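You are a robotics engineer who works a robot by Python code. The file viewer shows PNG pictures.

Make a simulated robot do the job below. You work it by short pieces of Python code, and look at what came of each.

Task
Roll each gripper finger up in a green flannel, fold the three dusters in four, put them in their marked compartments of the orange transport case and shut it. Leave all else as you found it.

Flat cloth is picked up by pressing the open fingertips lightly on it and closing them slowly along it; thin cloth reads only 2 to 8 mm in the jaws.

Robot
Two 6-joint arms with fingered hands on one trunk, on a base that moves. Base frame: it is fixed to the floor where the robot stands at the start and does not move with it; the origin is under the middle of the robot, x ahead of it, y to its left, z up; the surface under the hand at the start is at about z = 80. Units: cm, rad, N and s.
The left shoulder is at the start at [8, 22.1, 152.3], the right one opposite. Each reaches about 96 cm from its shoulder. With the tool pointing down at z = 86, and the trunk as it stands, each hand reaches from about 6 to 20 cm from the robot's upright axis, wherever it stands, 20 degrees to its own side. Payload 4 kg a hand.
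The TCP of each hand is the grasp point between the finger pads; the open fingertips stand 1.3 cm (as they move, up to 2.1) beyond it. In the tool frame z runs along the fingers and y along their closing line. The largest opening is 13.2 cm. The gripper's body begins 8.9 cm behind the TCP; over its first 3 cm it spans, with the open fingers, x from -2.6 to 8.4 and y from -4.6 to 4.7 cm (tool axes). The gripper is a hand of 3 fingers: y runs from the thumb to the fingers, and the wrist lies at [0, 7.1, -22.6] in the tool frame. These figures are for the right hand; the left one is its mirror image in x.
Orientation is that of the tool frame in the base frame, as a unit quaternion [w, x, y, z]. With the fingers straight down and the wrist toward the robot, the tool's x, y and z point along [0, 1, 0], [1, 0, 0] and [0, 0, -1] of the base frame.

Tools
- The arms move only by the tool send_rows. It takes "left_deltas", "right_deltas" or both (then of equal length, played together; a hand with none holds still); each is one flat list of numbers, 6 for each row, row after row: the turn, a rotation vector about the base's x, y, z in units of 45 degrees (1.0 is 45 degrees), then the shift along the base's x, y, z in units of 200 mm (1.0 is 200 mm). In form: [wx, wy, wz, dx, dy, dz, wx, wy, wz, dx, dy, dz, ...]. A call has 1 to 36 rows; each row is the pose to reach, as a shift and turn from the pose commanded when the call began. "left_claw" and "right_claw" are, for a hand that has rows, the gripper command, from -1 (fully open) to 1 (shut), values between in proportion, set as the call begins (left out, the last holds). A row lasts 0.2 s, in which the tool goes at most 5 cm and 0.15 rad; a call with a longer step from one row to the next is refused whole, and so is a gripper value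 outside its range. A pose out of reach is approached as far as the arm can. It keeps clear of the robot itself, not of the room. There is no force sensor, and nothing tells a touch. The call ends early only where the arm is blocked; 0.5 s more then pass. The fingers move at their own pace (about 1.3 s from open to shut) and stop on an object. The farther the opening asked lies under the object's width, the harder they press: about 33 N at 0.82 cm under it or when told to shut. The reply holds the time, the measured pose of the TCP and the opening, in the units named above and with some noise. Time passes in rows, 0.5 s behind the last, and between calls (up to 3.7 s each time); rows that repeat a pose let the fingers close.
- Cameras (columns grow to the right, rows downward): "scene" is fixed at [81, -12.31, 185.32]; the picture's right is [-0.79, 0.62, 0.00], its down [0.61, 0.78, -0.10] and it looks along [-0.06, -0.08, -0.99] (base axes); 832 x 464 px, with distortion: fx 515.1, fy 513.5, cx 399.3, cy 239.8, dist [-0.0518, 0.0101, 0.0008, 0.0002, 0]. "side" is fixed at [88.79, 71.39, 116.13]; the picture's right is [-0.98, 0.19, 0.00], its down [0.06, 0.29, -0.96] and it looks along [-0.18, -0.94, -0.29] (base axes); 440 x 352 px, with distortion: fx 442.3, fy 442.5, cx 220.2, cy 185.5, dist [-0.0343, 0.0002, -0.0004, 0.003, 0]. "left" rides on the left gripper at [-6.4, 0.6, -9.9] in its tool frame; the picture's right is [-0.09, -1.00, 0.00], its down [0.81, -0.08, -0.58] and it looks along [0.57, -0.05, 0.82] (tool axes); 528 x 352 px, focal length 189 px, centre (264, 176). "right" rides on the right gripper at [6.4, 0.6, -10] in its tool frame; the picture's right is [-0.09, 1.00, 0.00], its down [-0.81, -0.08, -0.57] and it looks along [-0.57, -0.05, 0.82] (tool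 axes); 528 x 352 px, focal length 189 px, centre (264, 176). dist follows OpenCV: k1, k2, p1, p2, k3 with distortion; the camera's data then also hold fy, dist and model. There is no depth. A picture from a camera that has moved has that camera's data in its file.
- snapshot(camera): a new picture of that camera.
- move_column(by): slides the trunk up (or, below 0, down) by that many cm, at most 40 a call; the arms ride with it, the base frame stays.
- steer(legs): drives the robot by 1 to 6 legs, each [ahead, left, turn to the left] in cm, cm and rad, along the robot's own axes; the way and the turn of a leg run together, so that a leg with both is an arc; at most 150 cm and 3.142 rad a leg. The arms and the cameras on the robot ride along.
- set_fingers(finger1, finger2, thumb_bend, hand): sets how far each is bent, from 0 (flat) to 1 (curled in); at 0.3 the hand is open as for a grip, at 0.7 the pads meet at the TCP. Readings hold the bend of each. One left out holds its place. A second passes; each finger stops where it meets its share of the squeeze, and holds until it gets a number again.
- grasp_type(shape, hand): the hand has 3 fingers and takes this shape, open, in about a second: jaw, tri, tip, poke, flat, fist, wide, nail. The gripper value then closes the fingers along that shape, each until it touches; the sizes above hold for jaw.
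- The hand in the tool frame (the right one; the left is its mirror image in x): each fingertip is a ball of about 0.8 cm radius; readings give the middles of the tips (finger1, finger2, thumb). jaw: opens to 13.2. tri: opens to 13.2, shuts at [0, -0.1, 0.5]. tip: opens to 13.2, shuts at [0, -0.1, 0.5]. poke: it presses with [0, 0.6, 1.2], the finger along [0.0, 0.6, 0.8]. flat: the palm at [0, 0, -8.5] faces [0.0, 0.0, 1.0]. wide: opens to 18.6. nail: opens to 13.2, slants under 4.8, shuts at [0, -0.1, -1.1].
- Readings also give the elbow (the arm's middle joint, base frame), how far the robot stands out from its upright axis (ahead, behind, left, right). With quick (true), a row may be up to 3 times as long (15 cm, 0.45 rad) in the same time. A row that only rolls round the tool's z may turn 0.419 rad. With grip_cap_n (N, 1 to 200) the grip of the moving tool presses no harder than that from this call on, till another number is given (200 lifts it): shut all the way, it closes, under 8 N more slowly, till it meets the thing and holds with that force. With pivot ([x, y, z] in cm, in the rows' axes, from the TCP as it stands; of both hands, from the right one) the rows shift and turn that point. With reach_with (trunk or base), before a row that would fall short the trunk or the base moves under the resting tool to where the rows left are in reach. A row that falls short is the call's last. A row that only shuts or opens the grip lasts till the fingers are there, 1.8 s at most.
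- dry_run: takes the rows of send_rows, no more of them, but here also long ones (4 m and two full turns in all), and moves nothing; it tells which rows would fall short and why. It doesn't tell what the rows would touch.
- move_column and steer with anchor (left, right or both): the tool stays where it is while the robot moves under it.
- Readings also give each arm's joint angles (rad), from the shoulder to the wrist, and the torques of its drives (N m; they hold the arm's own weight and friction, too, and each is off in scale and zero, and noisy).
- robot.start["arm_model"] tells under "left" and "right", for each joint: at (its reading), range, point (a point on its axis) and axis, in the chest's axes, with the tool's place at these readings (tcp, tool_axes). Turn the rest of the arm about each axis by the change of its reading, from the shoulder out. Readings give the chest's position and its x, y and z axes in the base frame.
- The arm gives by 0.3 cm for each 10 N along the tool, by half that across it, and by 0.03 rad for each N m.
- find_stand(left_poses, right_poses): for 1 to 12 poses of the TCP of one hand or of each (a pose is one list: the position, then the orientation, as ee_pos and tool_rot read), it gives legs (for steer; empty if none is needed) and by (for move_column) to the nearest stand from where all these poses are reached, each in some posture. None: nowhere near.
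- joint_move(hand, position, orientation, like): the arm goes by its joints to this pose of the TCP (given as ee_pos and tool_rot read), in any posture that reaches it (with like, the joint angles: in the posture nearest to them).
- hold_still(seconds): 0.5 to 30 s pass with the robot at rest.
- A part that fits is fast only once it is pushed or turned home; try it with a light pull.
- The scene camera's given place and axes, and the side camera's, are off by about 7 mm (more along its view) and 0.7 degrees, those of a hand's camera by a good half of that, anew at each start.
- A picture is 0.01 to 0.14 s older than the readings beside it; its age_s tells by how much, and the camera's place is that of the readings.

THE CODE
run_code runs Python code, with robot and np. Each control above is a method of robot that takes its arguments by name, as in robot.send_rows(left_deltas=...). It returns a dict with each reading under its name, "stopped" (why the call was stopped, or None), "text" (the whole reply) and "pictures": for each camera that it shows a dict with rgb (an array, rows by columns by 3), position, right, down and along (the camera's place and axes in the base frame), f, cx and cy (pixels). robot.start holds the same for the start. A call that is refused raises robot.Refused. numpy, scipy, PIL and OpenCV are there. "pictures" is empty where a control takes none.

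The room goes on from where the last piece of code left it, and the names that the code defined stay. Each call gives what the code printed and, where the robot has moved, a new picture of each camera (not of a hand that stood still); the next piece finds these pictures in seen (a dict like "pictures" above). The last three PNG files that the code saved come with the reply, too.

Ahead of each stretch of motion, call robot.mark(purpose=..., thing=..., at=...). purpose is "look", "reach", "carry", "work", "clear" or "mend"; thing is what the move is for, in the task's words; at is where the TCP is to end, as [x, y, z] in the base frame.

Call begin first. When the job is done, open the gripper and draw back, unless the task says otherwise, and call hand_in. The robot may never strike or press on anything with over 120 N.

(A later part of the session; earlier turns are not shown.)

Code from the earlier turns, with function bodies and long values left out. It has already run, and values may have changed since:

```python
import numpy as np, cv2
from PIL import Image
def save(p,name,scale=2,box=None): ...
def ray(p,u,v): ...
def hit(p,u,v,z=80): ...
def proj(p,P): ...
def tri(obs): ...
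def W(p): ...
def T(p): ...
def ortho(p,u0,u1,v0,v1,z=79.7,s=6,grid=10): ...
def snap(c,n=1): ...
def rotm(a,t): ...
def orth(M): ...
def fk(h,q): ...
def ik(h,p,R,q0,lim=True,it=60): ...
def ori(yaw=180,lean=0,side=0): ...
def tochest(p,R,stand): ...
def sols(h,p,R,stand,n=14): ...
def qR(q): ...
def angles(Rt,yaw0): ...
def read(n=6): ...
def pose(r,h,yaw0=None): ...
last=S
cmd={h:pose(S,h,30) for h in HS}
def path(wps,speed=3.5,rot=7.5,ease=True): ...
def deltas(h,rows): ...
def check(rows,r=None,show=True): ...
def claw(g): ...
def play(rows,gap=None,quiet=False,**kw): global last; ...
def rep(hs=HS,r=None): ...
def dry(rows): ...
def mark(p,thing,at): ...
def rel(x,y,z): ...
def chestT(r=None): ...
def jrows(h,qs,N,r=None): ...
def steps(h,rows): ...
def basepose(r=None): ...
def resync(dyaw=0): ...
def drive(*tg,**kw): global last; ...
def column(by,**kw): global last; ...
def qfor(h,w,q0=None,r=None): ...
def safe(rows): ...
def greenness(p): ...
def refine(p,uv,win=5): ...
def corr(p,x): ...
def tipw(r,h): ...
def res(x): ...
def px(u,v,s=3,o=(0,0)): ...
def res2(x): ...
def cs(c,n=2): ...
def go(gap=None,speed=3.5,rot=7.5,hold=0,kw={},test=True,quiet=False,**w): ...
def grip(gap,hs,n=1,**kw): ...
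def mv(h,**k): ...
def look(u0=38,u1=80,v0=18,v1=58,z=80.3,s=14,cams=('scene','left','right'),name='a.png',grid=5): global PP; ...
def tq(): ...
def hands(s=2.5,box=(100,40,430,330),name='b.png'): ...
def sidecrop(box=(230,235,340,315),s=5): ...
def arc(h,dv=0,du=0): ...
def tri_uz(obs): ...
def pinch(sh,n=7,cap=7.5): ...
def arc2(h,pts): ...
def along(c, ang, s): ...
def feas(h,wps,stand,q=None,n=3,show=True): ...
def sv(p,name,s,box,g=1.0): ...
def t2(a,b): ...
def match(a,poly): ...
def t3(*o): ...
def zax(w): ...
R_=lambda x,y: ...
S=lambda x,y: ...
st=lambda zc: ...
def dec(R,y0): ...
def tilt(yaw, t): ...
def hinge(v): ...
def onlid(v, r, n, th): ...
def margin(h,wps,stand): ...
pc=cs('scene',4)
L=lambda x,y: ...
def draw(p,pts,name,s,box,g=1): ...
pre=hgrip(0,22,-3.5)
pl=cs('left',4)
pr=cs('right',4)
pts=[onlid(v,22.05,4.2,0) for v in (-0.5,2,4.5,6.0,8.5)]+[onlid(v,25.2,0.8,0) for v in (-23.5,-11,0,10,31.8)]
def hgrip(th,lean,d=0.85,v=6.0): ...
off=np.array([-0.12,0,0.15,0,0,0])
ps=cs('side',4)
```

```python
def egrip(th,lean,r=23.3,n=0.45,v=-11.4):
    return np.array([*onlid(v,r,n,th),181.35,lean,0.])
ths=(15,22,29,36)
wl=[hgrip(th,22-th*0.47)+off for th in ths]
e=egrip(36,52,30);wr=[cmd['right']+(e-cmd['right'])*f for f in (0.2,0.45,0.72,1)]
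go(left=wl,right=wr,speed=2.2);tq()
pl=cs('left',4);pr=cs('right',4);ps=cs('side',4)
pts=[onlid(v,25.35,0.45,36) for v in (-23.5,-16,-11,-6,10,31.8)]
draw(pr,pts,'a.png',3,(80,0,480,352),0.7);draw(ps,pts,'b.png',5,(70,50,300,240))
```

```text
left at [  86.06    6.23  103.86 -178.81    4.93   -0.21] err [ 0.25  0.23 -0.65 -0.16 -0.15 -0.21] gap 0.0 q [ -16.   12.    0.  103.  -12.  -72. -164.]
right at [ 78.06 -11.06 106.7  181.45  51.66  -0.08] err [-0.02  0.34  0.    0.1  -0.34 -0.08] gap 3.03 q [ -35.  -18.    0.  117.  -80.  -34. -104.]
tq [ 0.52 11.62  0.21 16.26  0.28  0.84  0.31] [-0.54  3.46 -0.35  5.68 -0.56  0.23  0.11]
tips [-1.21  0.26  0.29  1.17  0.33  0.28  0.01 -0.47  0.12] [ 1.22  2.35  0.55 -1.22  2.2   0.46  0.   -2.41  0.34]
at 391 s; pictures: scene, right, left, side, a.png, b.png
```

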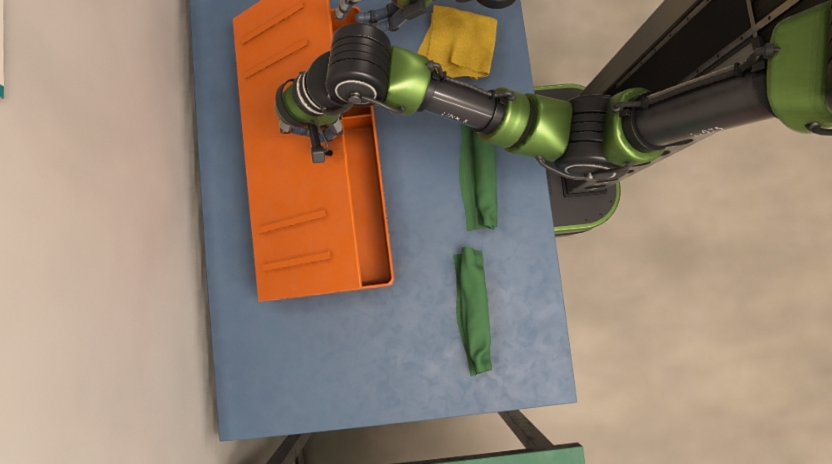

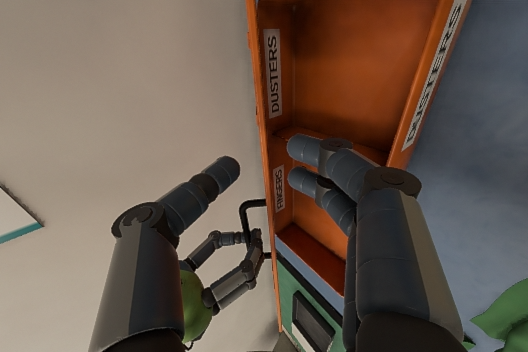

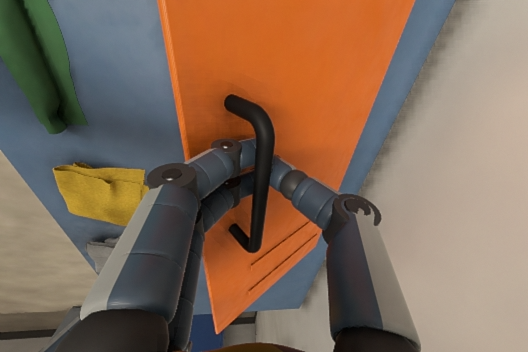

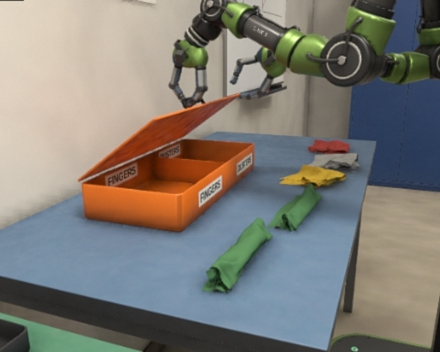

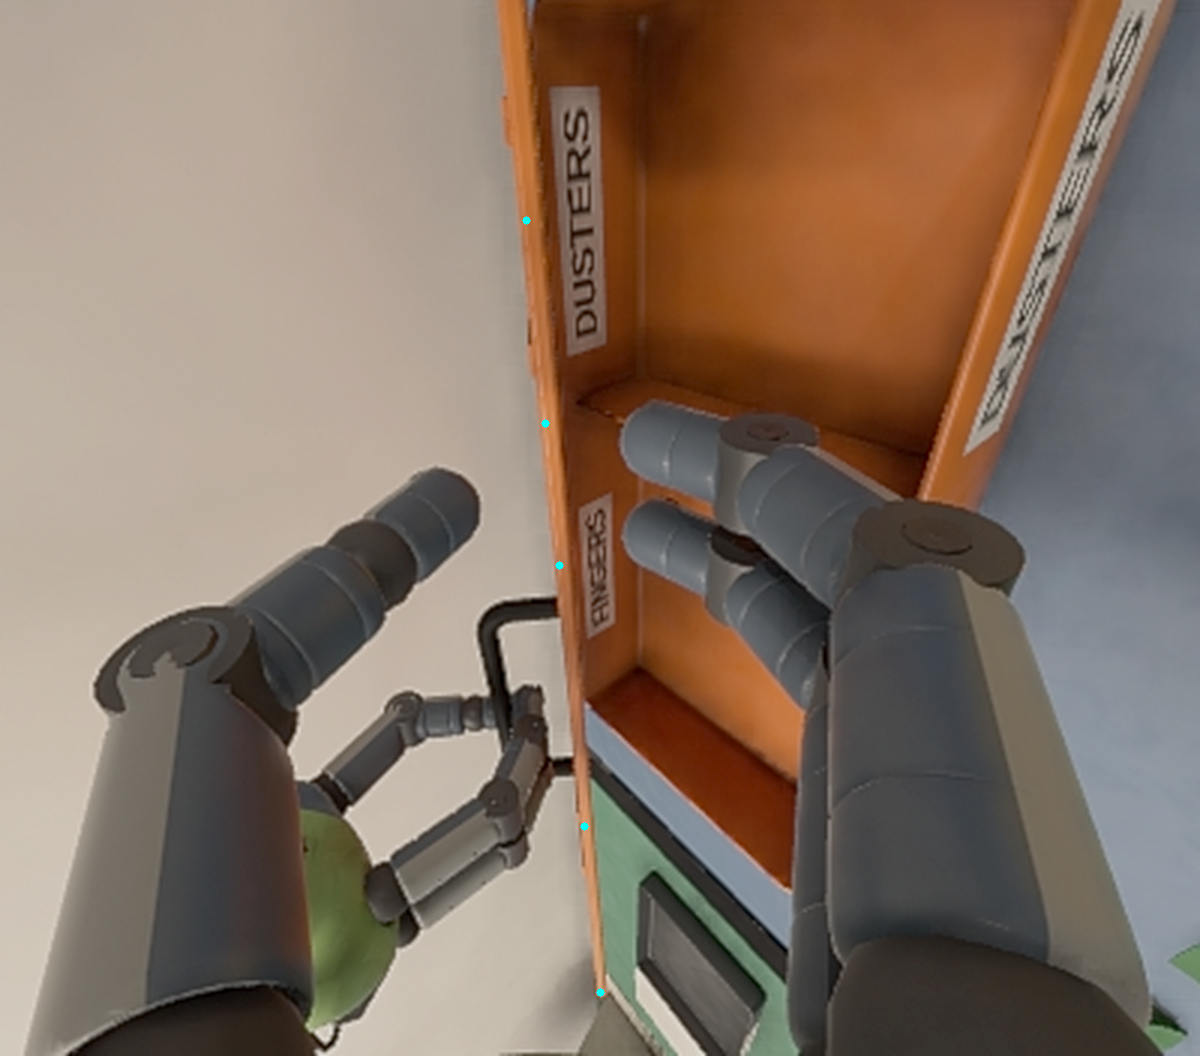

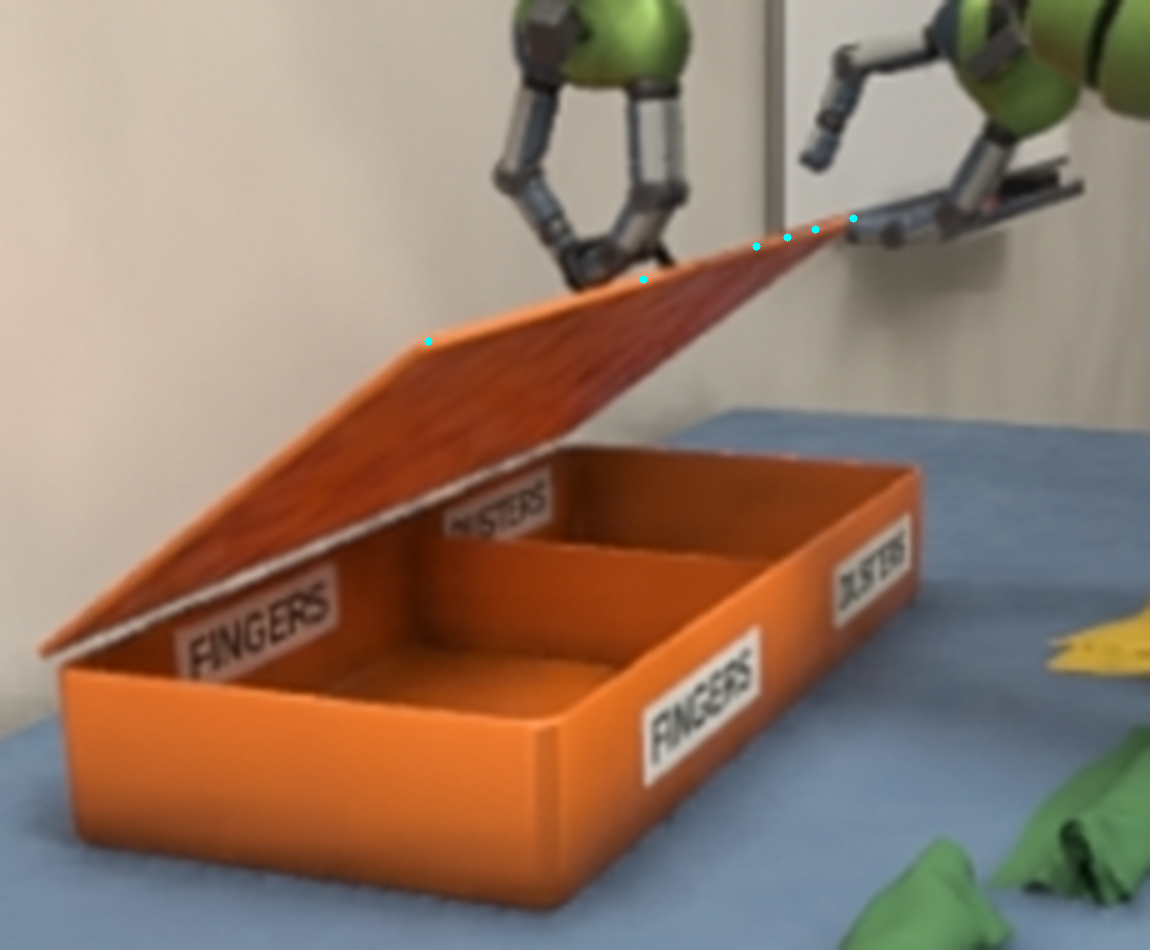

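```python
go(right=[egrip(36,52,26.5,0.5),egrip(36,52,23.3,0.6)],speed=[2,1.5]);
go(right=[egrip(36,52,23.3,0.85)],gap=1.3,hold=2);tq()
mark('clear','case handle',[70,16,106])
w=cmd['left'].copy();za=zax(w)
w1=w.copy();w1[:3]-=0.4*za;w2=w.copy();w2[:3]-=4.5*za
play({'left':np.array([w1,w1])},2.2)
go(left=[w2,[78,11,110,-176,15,0],[68,14,106,-175,15,0]],speed=[1.8,3,3.5]);tq()
pr=cs('right',4);ps=cs('side',4)
draw(pr,pts,'a.png',3,(80,0,480,352),0.7);draw(ps,pts,'b.png',5,(70,50,300,240))
```

```text
right at [ 83.66 -11.15 103.   181.45  51.66  -0.08] err [ 0.08  0.25  0.12  0.1  -0.34 -0.08] gap 3.03 q [-29. -11.   0. 105. -87. -28. -95.]
right at [ 83.88 -11.36 102.96 181.45  51.66  -0.08] err [ 0.14  0.04 -0.12  0.1  -0.34 -0.08] gap 1.18 q [-29. -11.   0. 105. -87. -28. -96.]
tq [ 0.23  9.84 -0.18 14.63  0.38  0.13  0.35] [-1.24  8.28 -0.36  7.17 -0.79  0.02  0.07]
tips [-1.19  0.15  0.28  1.24  0.15  0.34  0.01 -0.47  0.12] [ 1.24  1.26  0.4  -1.24  1.04  0.31  0.   -0.75  0.12]
left at [  85.95    6.03  104.95 -178.81    5.34   -0.25] err [ 0.18  0.03  0.05 -0.16  0.26 -0.25] gap 2.94 q [ -16.   13.    0.  104.  -12.  -73. -164.]
left at [  68.25   14.05  106.   -175.19   15.17   -0.03] err [ 0.25  0.05  0.   -0.19  0.17 -0.03] gap 2.15 q [ -12.  -22.    0.  138.  -14.  -63. -163.]
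tq [ 0.87  0.13 -0.11 12.39  0.04  1.05  0.27] [-1.34  8.26 -0.46  7.12 -0.72  0.02  0.04]
tips [-1.18  1.87  0.55  1.24  1.93  0.58 -0.01 -2.02  0.39] [ 1.25  1.44  0.45 -1.14  1.38  0.5   0.06 -1.56  0.36]
at 397 s; pictures: scene, right, left, side, a.png, b.png
```

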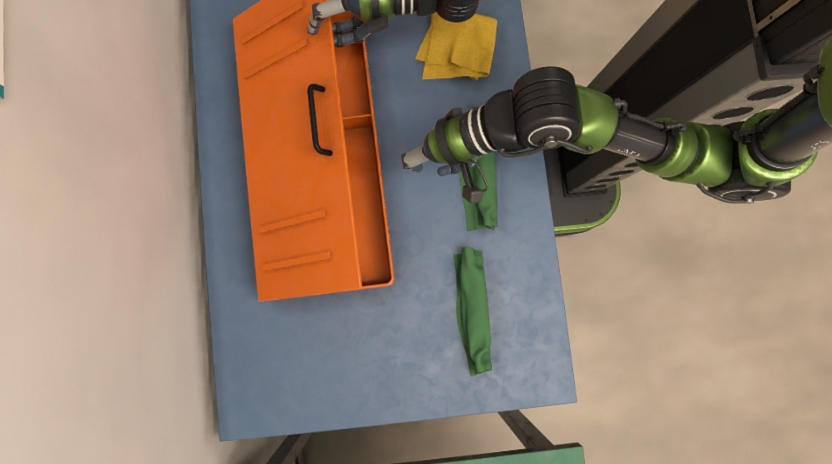

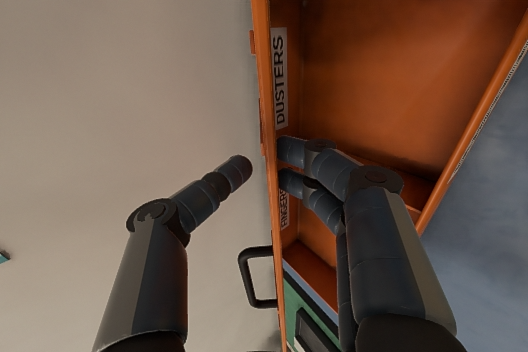

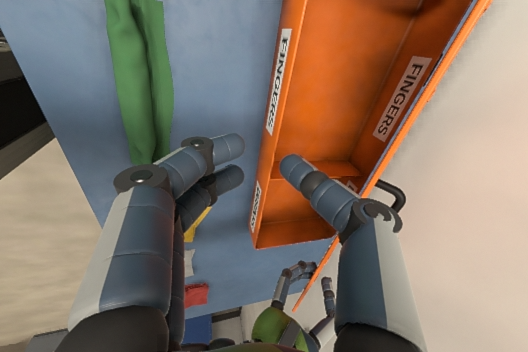

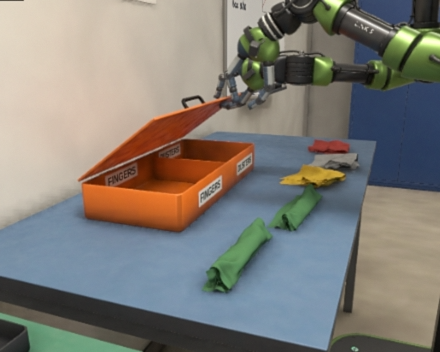

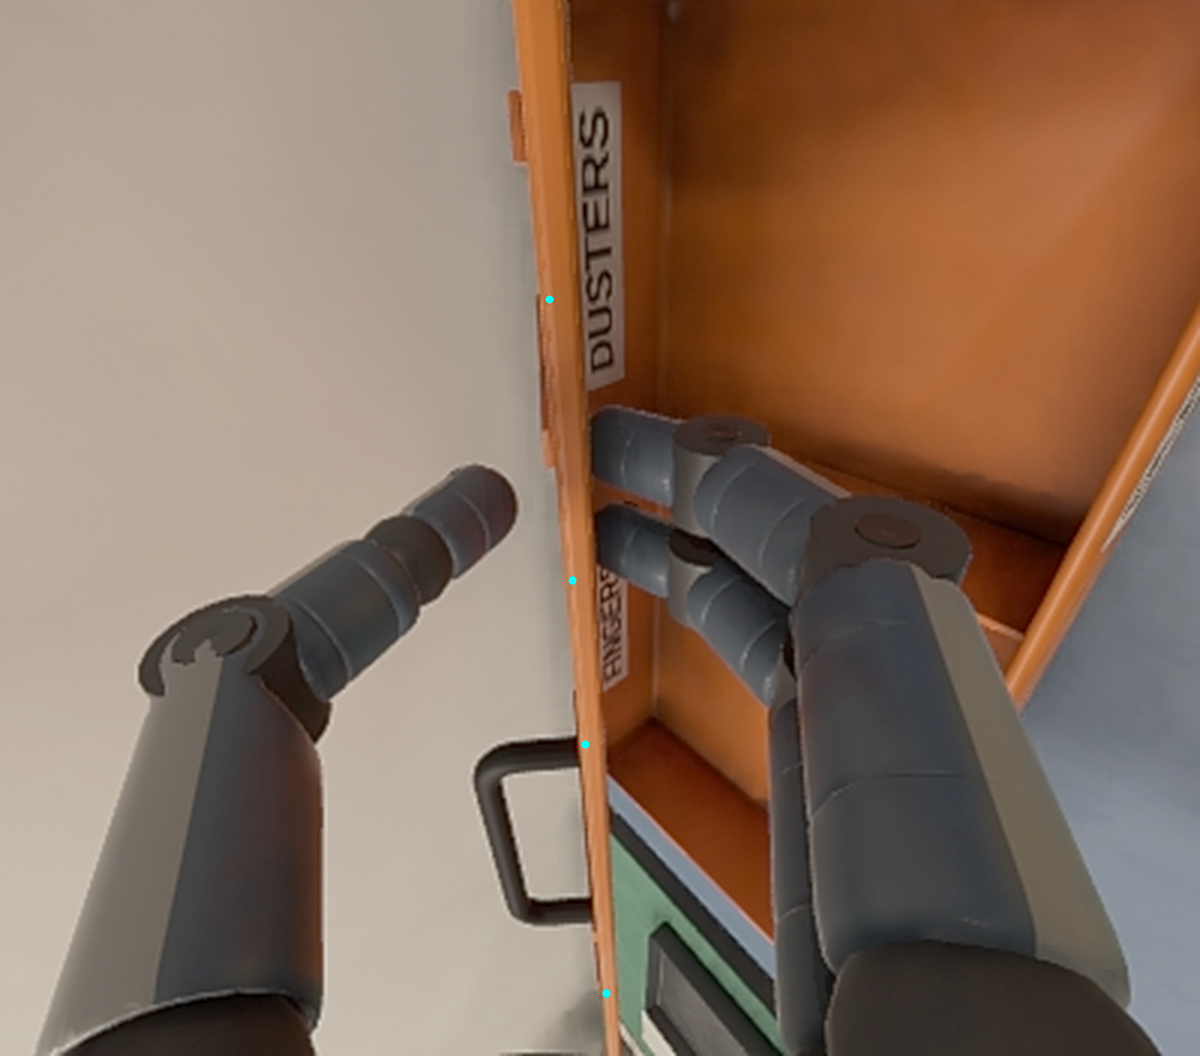

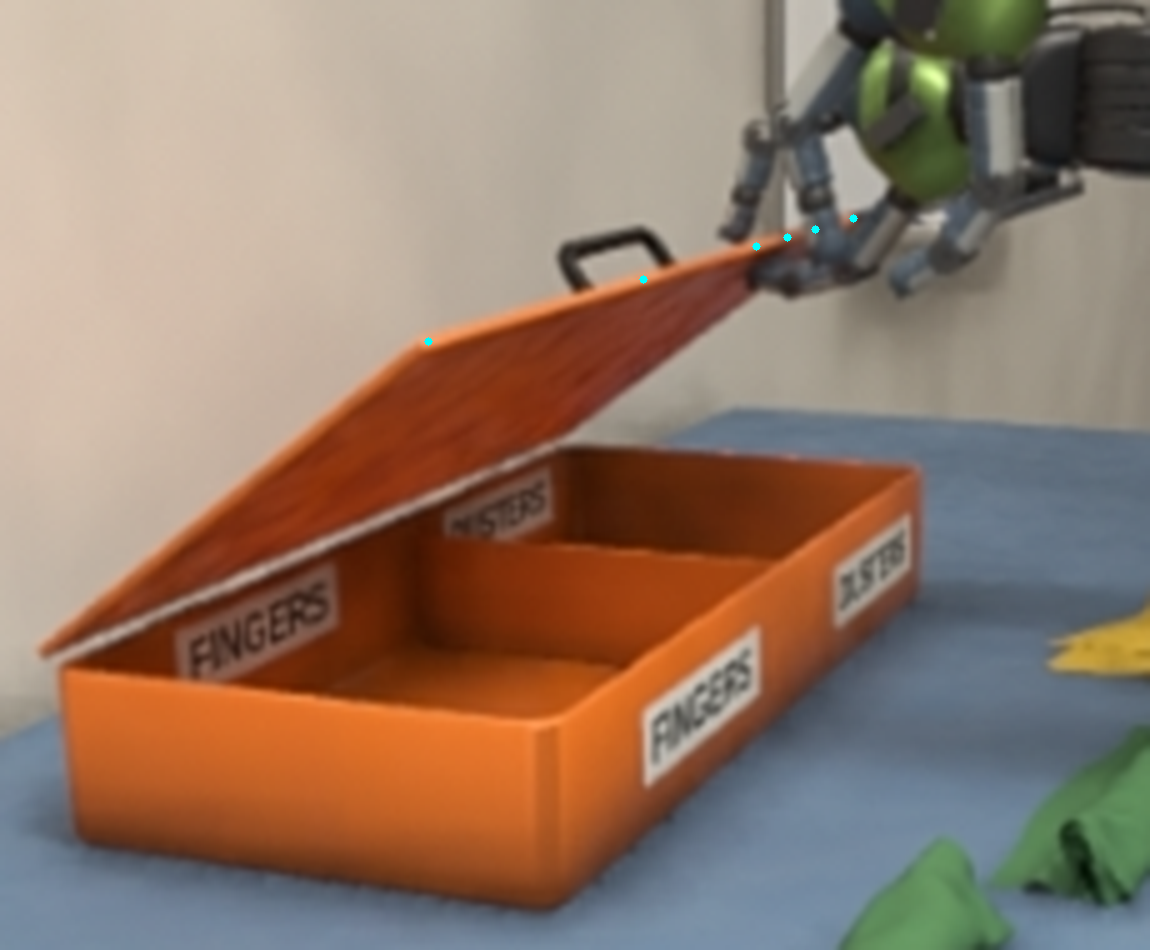

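```python
wr=[egrip(th,l,23.3,0.75) for th,l in ((48,44),(60,36),(72,28),(84,22),(93,18))]
rows=path({'right':wr},2.4);check(rows)
if safe(rows):
    mark('work','case lid: open',wr[-1]);play(rows);tq()
    pr=cs('right',4);ps=cs('side',4)
    pts=[onlid(v,25.35,0.45,93) for v in (-23.5,-16,-11,-6,10,31.8)]
    draw(pr,pts,'a.png',3,(80,0,480,352),0.7);draw(ps,pts,'b.png',4.5,(40,20,300,240))
```

```text
right 11 rows; err 0.01 at 3 qmin [ -27.   -9.    0.   74.  -78.  -54. -165.] qmax [ -15.   36.    0.  107.  -14.  -27. -105.] maxstep 19.0 elbow zmin 113.1 wrist umax 90.4
right at [104.21 -11.18 111.86 181.23  17.96   0.11] err [ 0.16  0.22 -0.07 -0.12 -0.04  0.11] gap 1.38 q [ -15.   36.    0.   76.  -15.  -55. -164.]
tq [ 0.94  0.19  0.05 12.19  0.05  1.01  0.19] [-0.68 21.23 -0.37  4.89 -0.13  0.82  0.08]
tips [-1.18  1.87  0.55  1.24  1.93  0.58 -0.01 -2.02  0.39] [ 1.25  1.44  0.45 -1.25  1.55  0.69  0.06 -1.56  0.36]
at 401 s; pictures: scene, right, side, a.png, b.png
```

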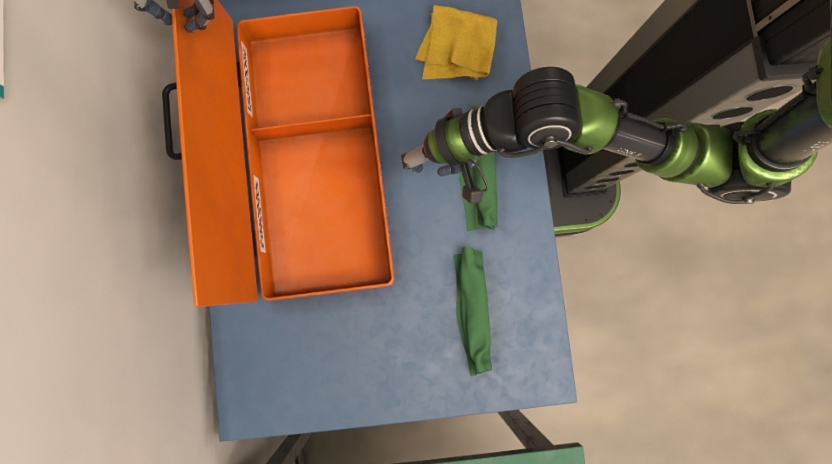

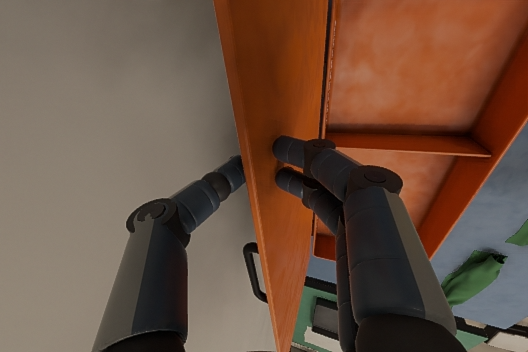

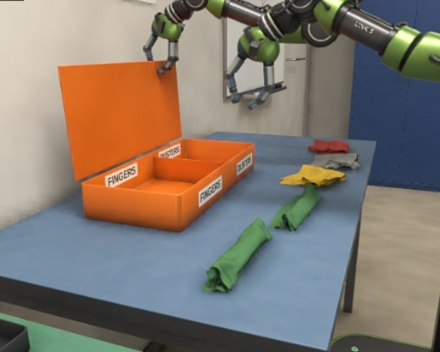

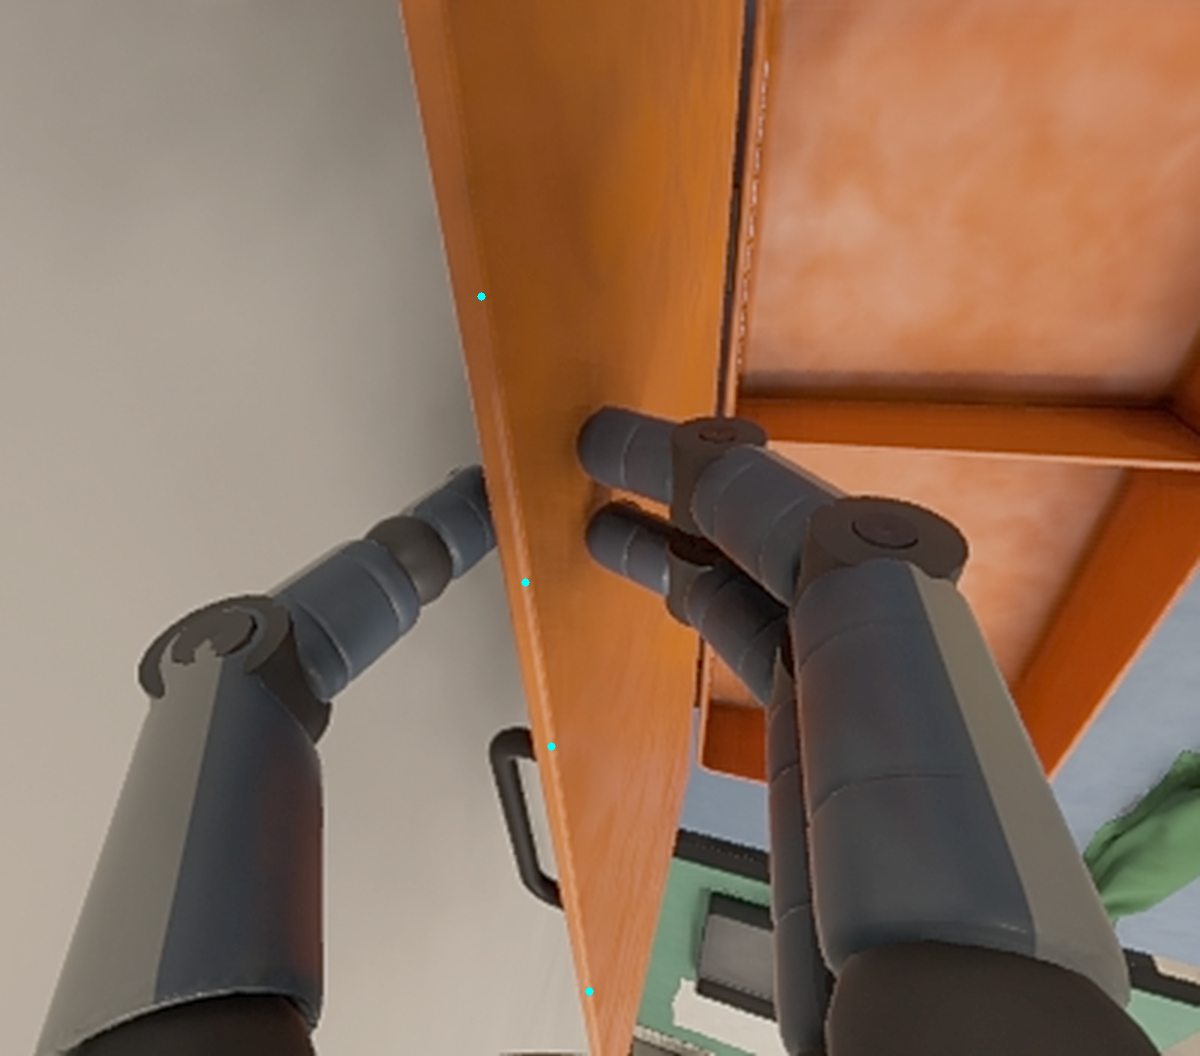

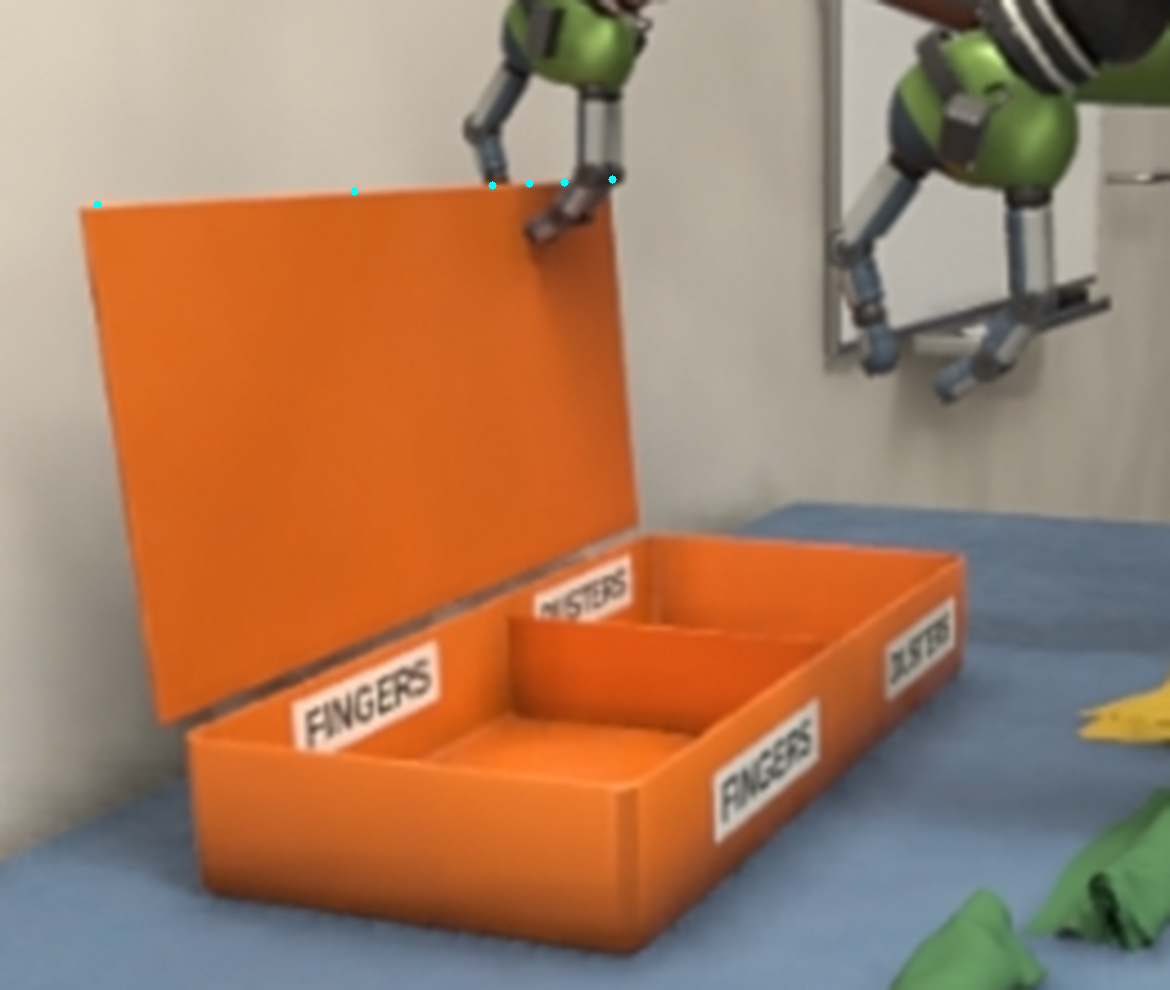

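```python
for th,l in ((98,18),(102.5,18)):
    go(right=[egrip(th,l,23.3,0.75)],speed=0.9);tq()
    t=np.array(last['right_joint torques']) if 'right_joint torques' in last else None
    e=pose(last,'right')-cmd['right']
    if e[0]<-0.25:print('resists');break
pr=cs('right',4);ps=cs('side',4)
pts=[onlid(v,25.35,0.45,th) for v in (-23.5,-16,-11,-6,10,31.8)]
draw(pr,pts,'a.png',3,(80,0,480,352),0.7);draw(ps,pts,'b.png',4.5,(20,20,280,240))
```

```text
right at [106.15 -11.19 111.52 181.23  17.86   0.06] err [ 0.08  0.21 -0.15 -0.12 -0.14  0.06] gap 1.38 q [ -14.   39.    0.   70.  -15.  -52. -164.]
tq [ 1.1  -0.11 -0.04 12.39  0.04  0.97  0.29] [-1.27 22.75 -0.4   5.03 -0.25  0.75  0.13]
tips [-1.18  1.87  0.55  1.24  1.93  0.58 -0.01 -2.02  0.39] [ 1.25  1.44  0.45 -1.17  1.38  0.59  0.06 -1.56  0.36]
right at [107.67 -11.19 111.41 181.24  17.76   0.  ] err [-0.19  0.21  0.12 -0.11 -0.24  0.  ] gap 1.49 q [ -14.   42.    0.   64.  -15.  -49. -164.]
tq [ 1.01  0.11 -0.45 12.65  0.02  1.01  0.26] [ 0.52 23.56 -0.47  4.52 -0.54  1.27  0.03]
tips [-1.18  1.87  0.55  1.24  1.93  0.58 -0.01 -2.02  0.39] [ 1.16  1.55  0.53 -1.17  1.59  0.61  0.06 -1.56  0.36]
at 403 s; pictures: scene, right, side, a.png, b.png
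```

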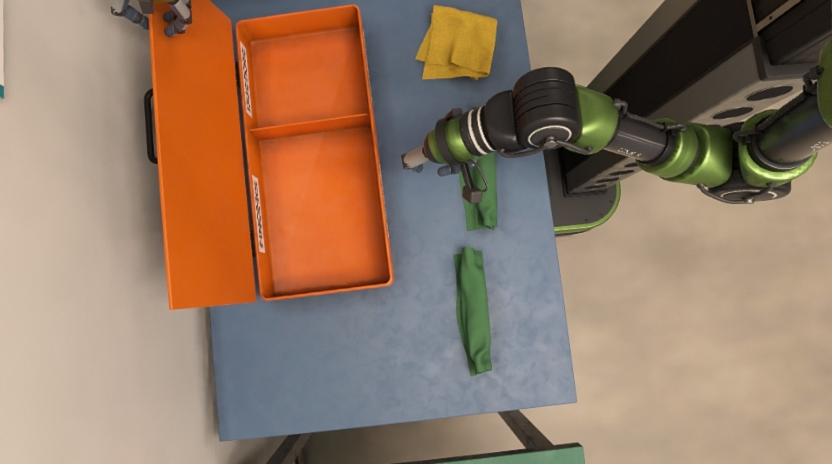

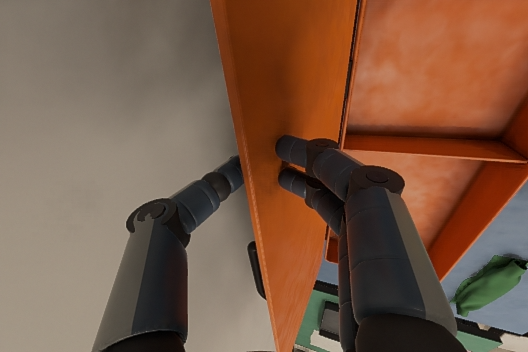

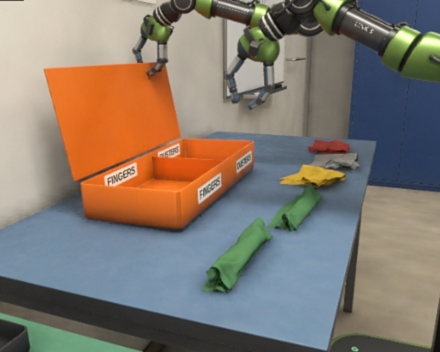

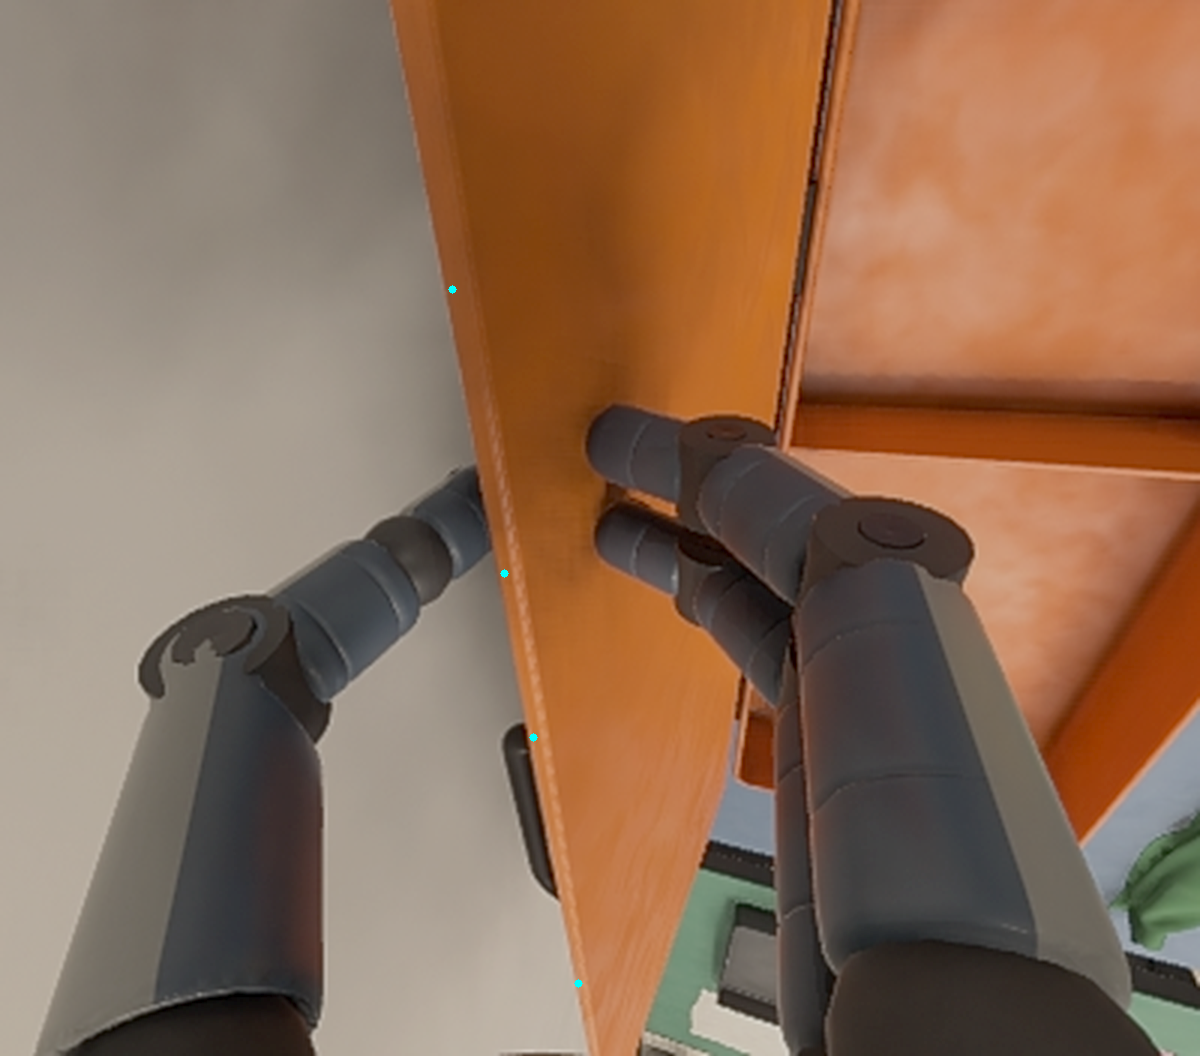

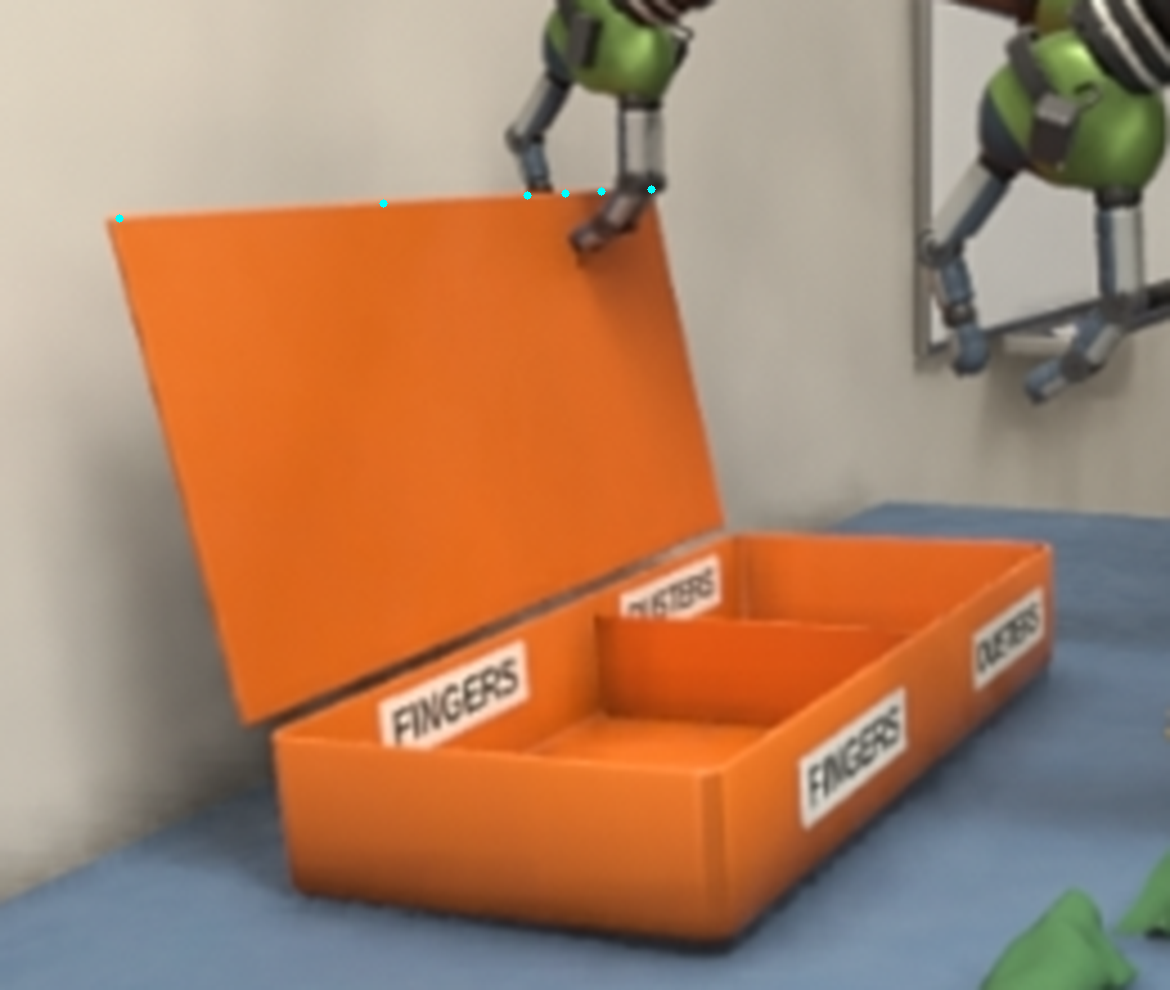

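```python
mark('clear','case lid',[92,-13,116])
go(right=[egrip(99.5,18,23.3,0.75)],speed=0.5,hold=1)
go(right=[egrip(99.7,19,24.5,0.75),egrip(99.5,22,28.3,0.6)],gap=2.4,speed=[0.7,1.6])
go(right=[[100,-12,117,181,28,0],[86,-16,112,179,28,0]],speed=3.2)
pr=cs('right',4);ps=cs('side',4);pc=cs('scene',6);pl=cs('left',4)
pts=[onlid(v,25.35,0.45,101) for v in (-23.5,-16,-11,-6,10,31.8)]
draw(ps,pts,'b.png',4.5,(20,20,280,240))
Image.fromarray(np.hstack([ortho(pc,72,108,-28,36,88.6,12,5),ortho(pr,72,108,-28,36,88.6,12,5)])).save('a.png')
Image.fromarray(np.hstack([ortho(pc,72,108,-28,36,80.5,12,5),ortho(pr,72,108,-28,36,80.5,12,5)])).save('c.png')
```

```text
right at [106.68 -11.23 111.56 181.23  17.86   0.06] err [ 0.01  0.17  0.   -0.12 -0.14  0.06] gap 1.37 q [ -14.   40.    0.   68.  -15.  -51. -164.]
right at [107.41 -11.19 116.52 181.18  21.86   0.24] err [ 0.06  0.21  0.01 -0.17 -0.14  0.24] gap 2.44 q [ -14.   40.    0.   74.  -15.  -54. -165.]
right at [ 85.93 -15.78 112.03 178.98  28.09   0.39] err [-0.07  0.22  0.03 -0.02  0.09  0.39] gap 2.44 q [ -17.    3.    0.  120.  -20.  -57. -162.]
at 409 s; pictures: scene, right, side, b.png, a.png, c.png
```

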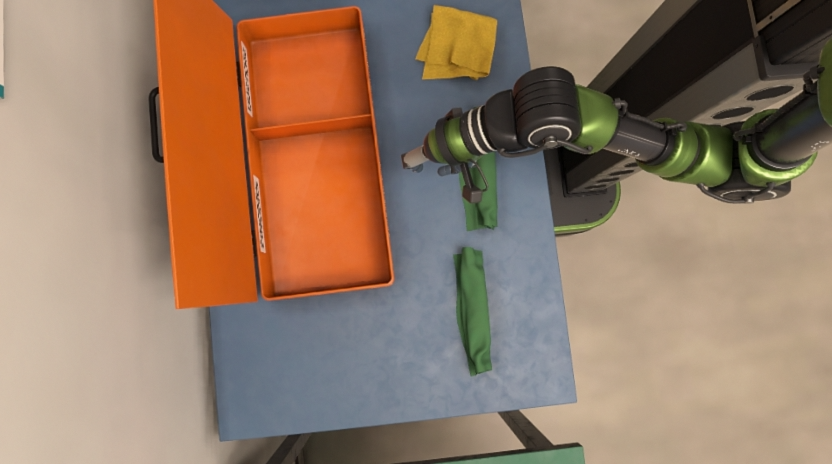

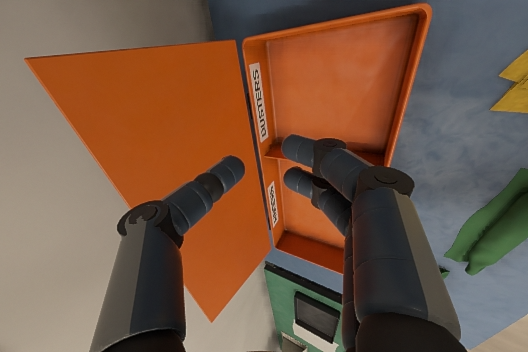

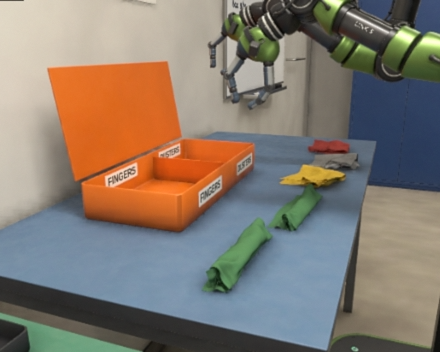

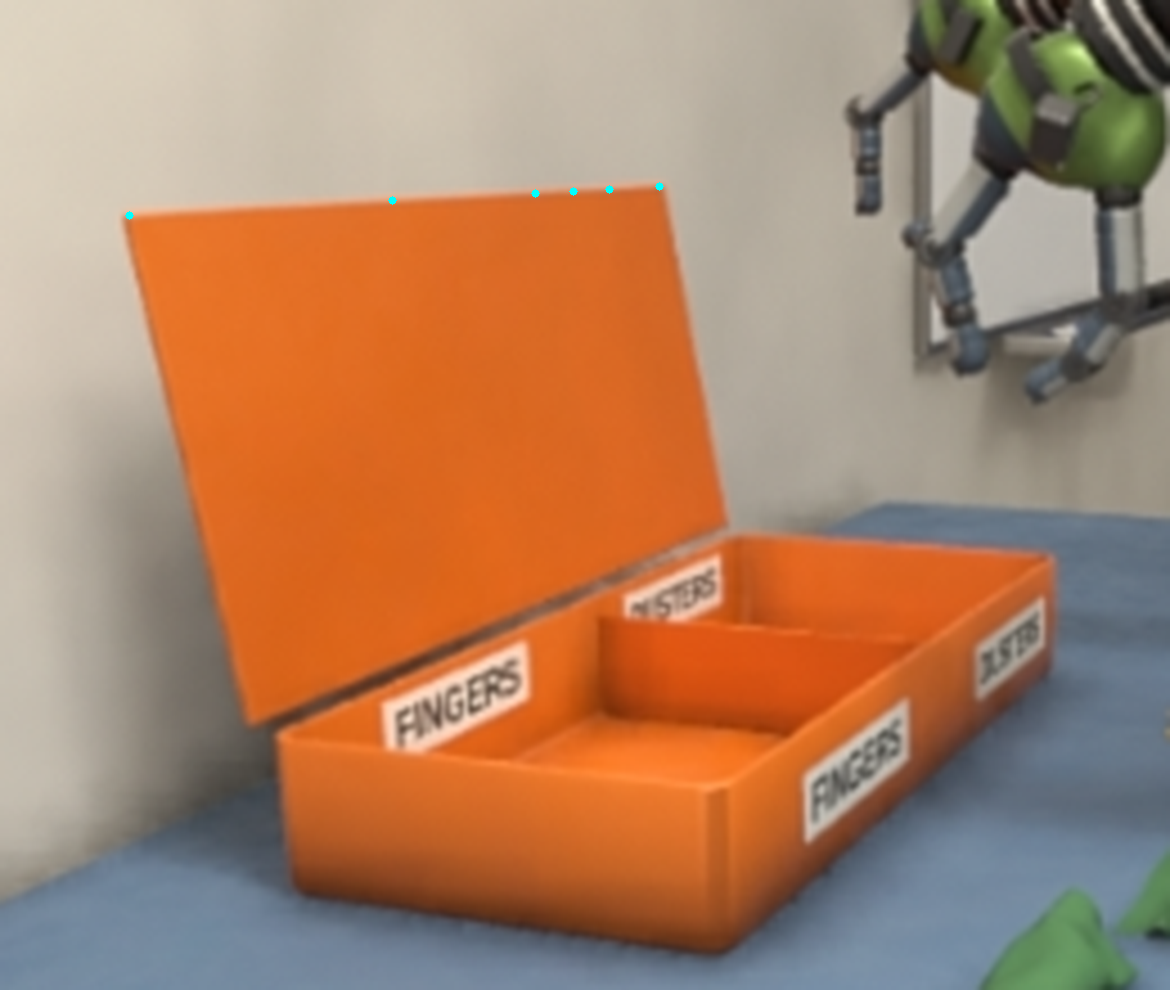

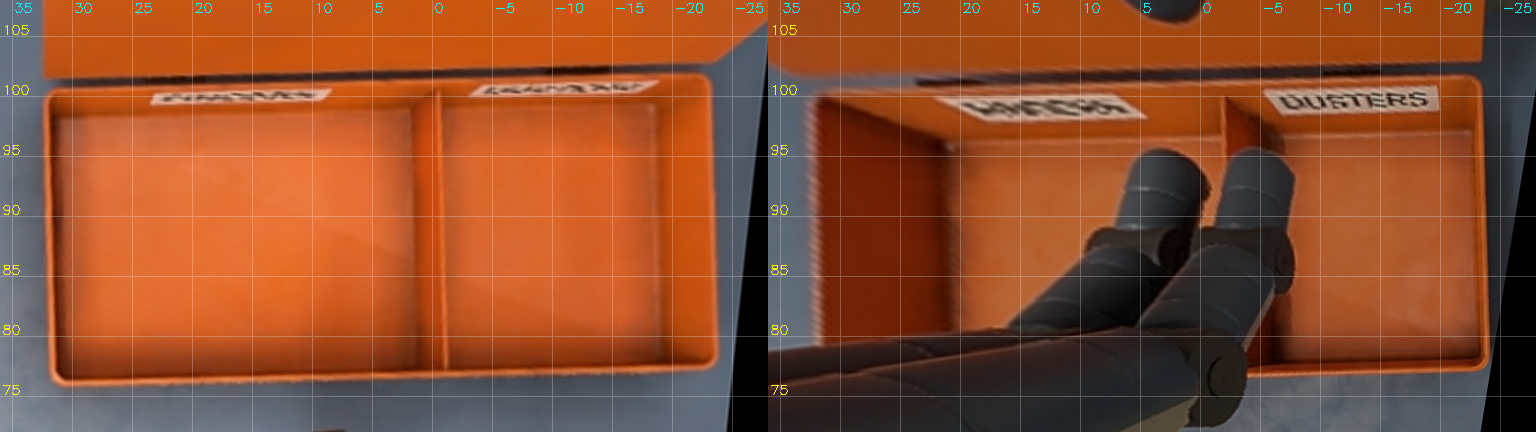

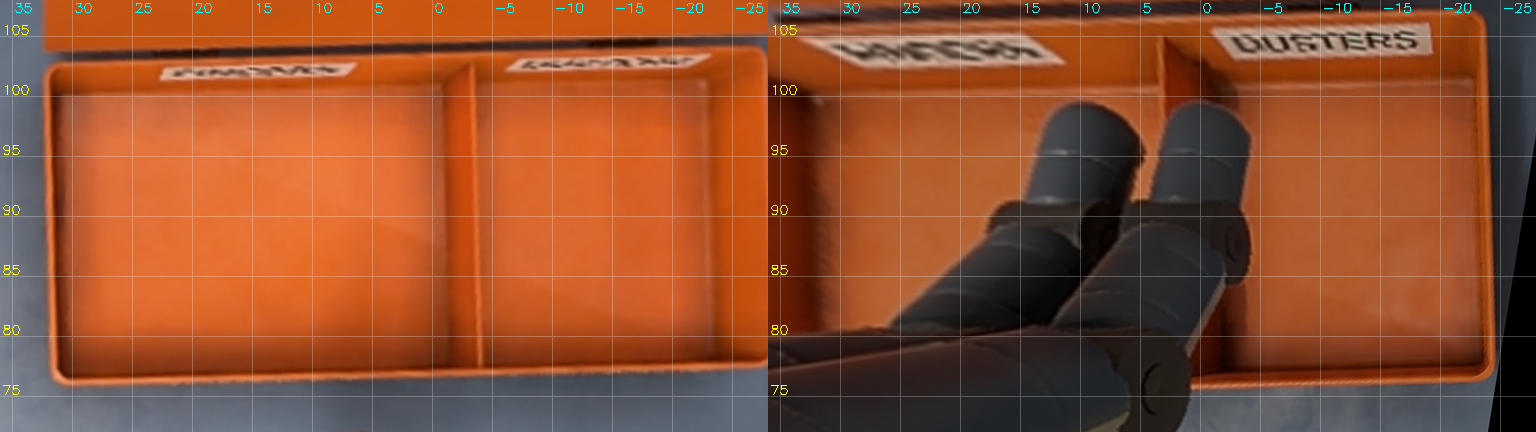

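```python
def drytest(h,wps,stand):
    # emulate another stand by moving the targets relative to the present one
    b=basepose();zc=T(last['chest position'])[2]
    sh=np.array([b[0]-stand[0],b[1]-stand[1],zc-stand[3],0,0,0])
    A=np.array(wps,float)+sh
    t=robot.dry_run(**{h+'_deltas':deltas(h,A)})['text'];return t.split('\n')[0][:260]
for st_ in ((13,-10,0,138),(13,-10,0,142),(11,-10,0,138),(15,-8,0,140)):
    pick=[[55,-17,95,*tilt(168,30)],[47.5,-15.7,83.6,*tilt(168,48)],[53.5,-17,83.4,*tilt(168,48)],[58,-16,96,*tilt(175,35)]]
    place=[[80,-12.3,104,181,35,0],[96,-12.3,102,181,35,0],[98.5,-12.3,92.5,181,35,0],[87.5,-12.3,82.8,181,22,0],[85.6,-12.3,83.8,181,7,0],[85.5,-12.3,95,181,10,0]]
    feas('right',pick+place,st_,q=np.radians([-25,-10,0,120,-40,-60,-140]));print('   ',drytest('right',pick+place,st_))
```

```text
right (13, -10, 0, 138) err 0.01 at 4.0 qmin [ -76.  -25.    0.   44.  -90.  -87. -159.] qmax [-18.  42.   0. 131. -17. -21. -82.]
    every row is in reach
right (13, -10, 0, 142) err 0.02 at 2.3 qmin [ -76.  -24.    0.   30.  -93.  -87. -157.] qmax [-18.  46.   0. 125. -18. -17. -75.]
    every row is in reach
right (11, -10, 0, 138) err 0.02 at 3.7 qmin [ -71.  -23.    0.   32.  -91.  -82. -159.] qmax [-18.  49.   0. 129. -16. -18. -82.]
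    every row is in reach
right (15, -8, 0, 140) err 0.01 at 4.0 qmin [ -80.  -28.    0.   51.  -91.  -91. -161.] qmax [-17.  37.   0. 131. -16. -21. -77.]
    every row is in reach
at 409 s; pictures: scene, side
```

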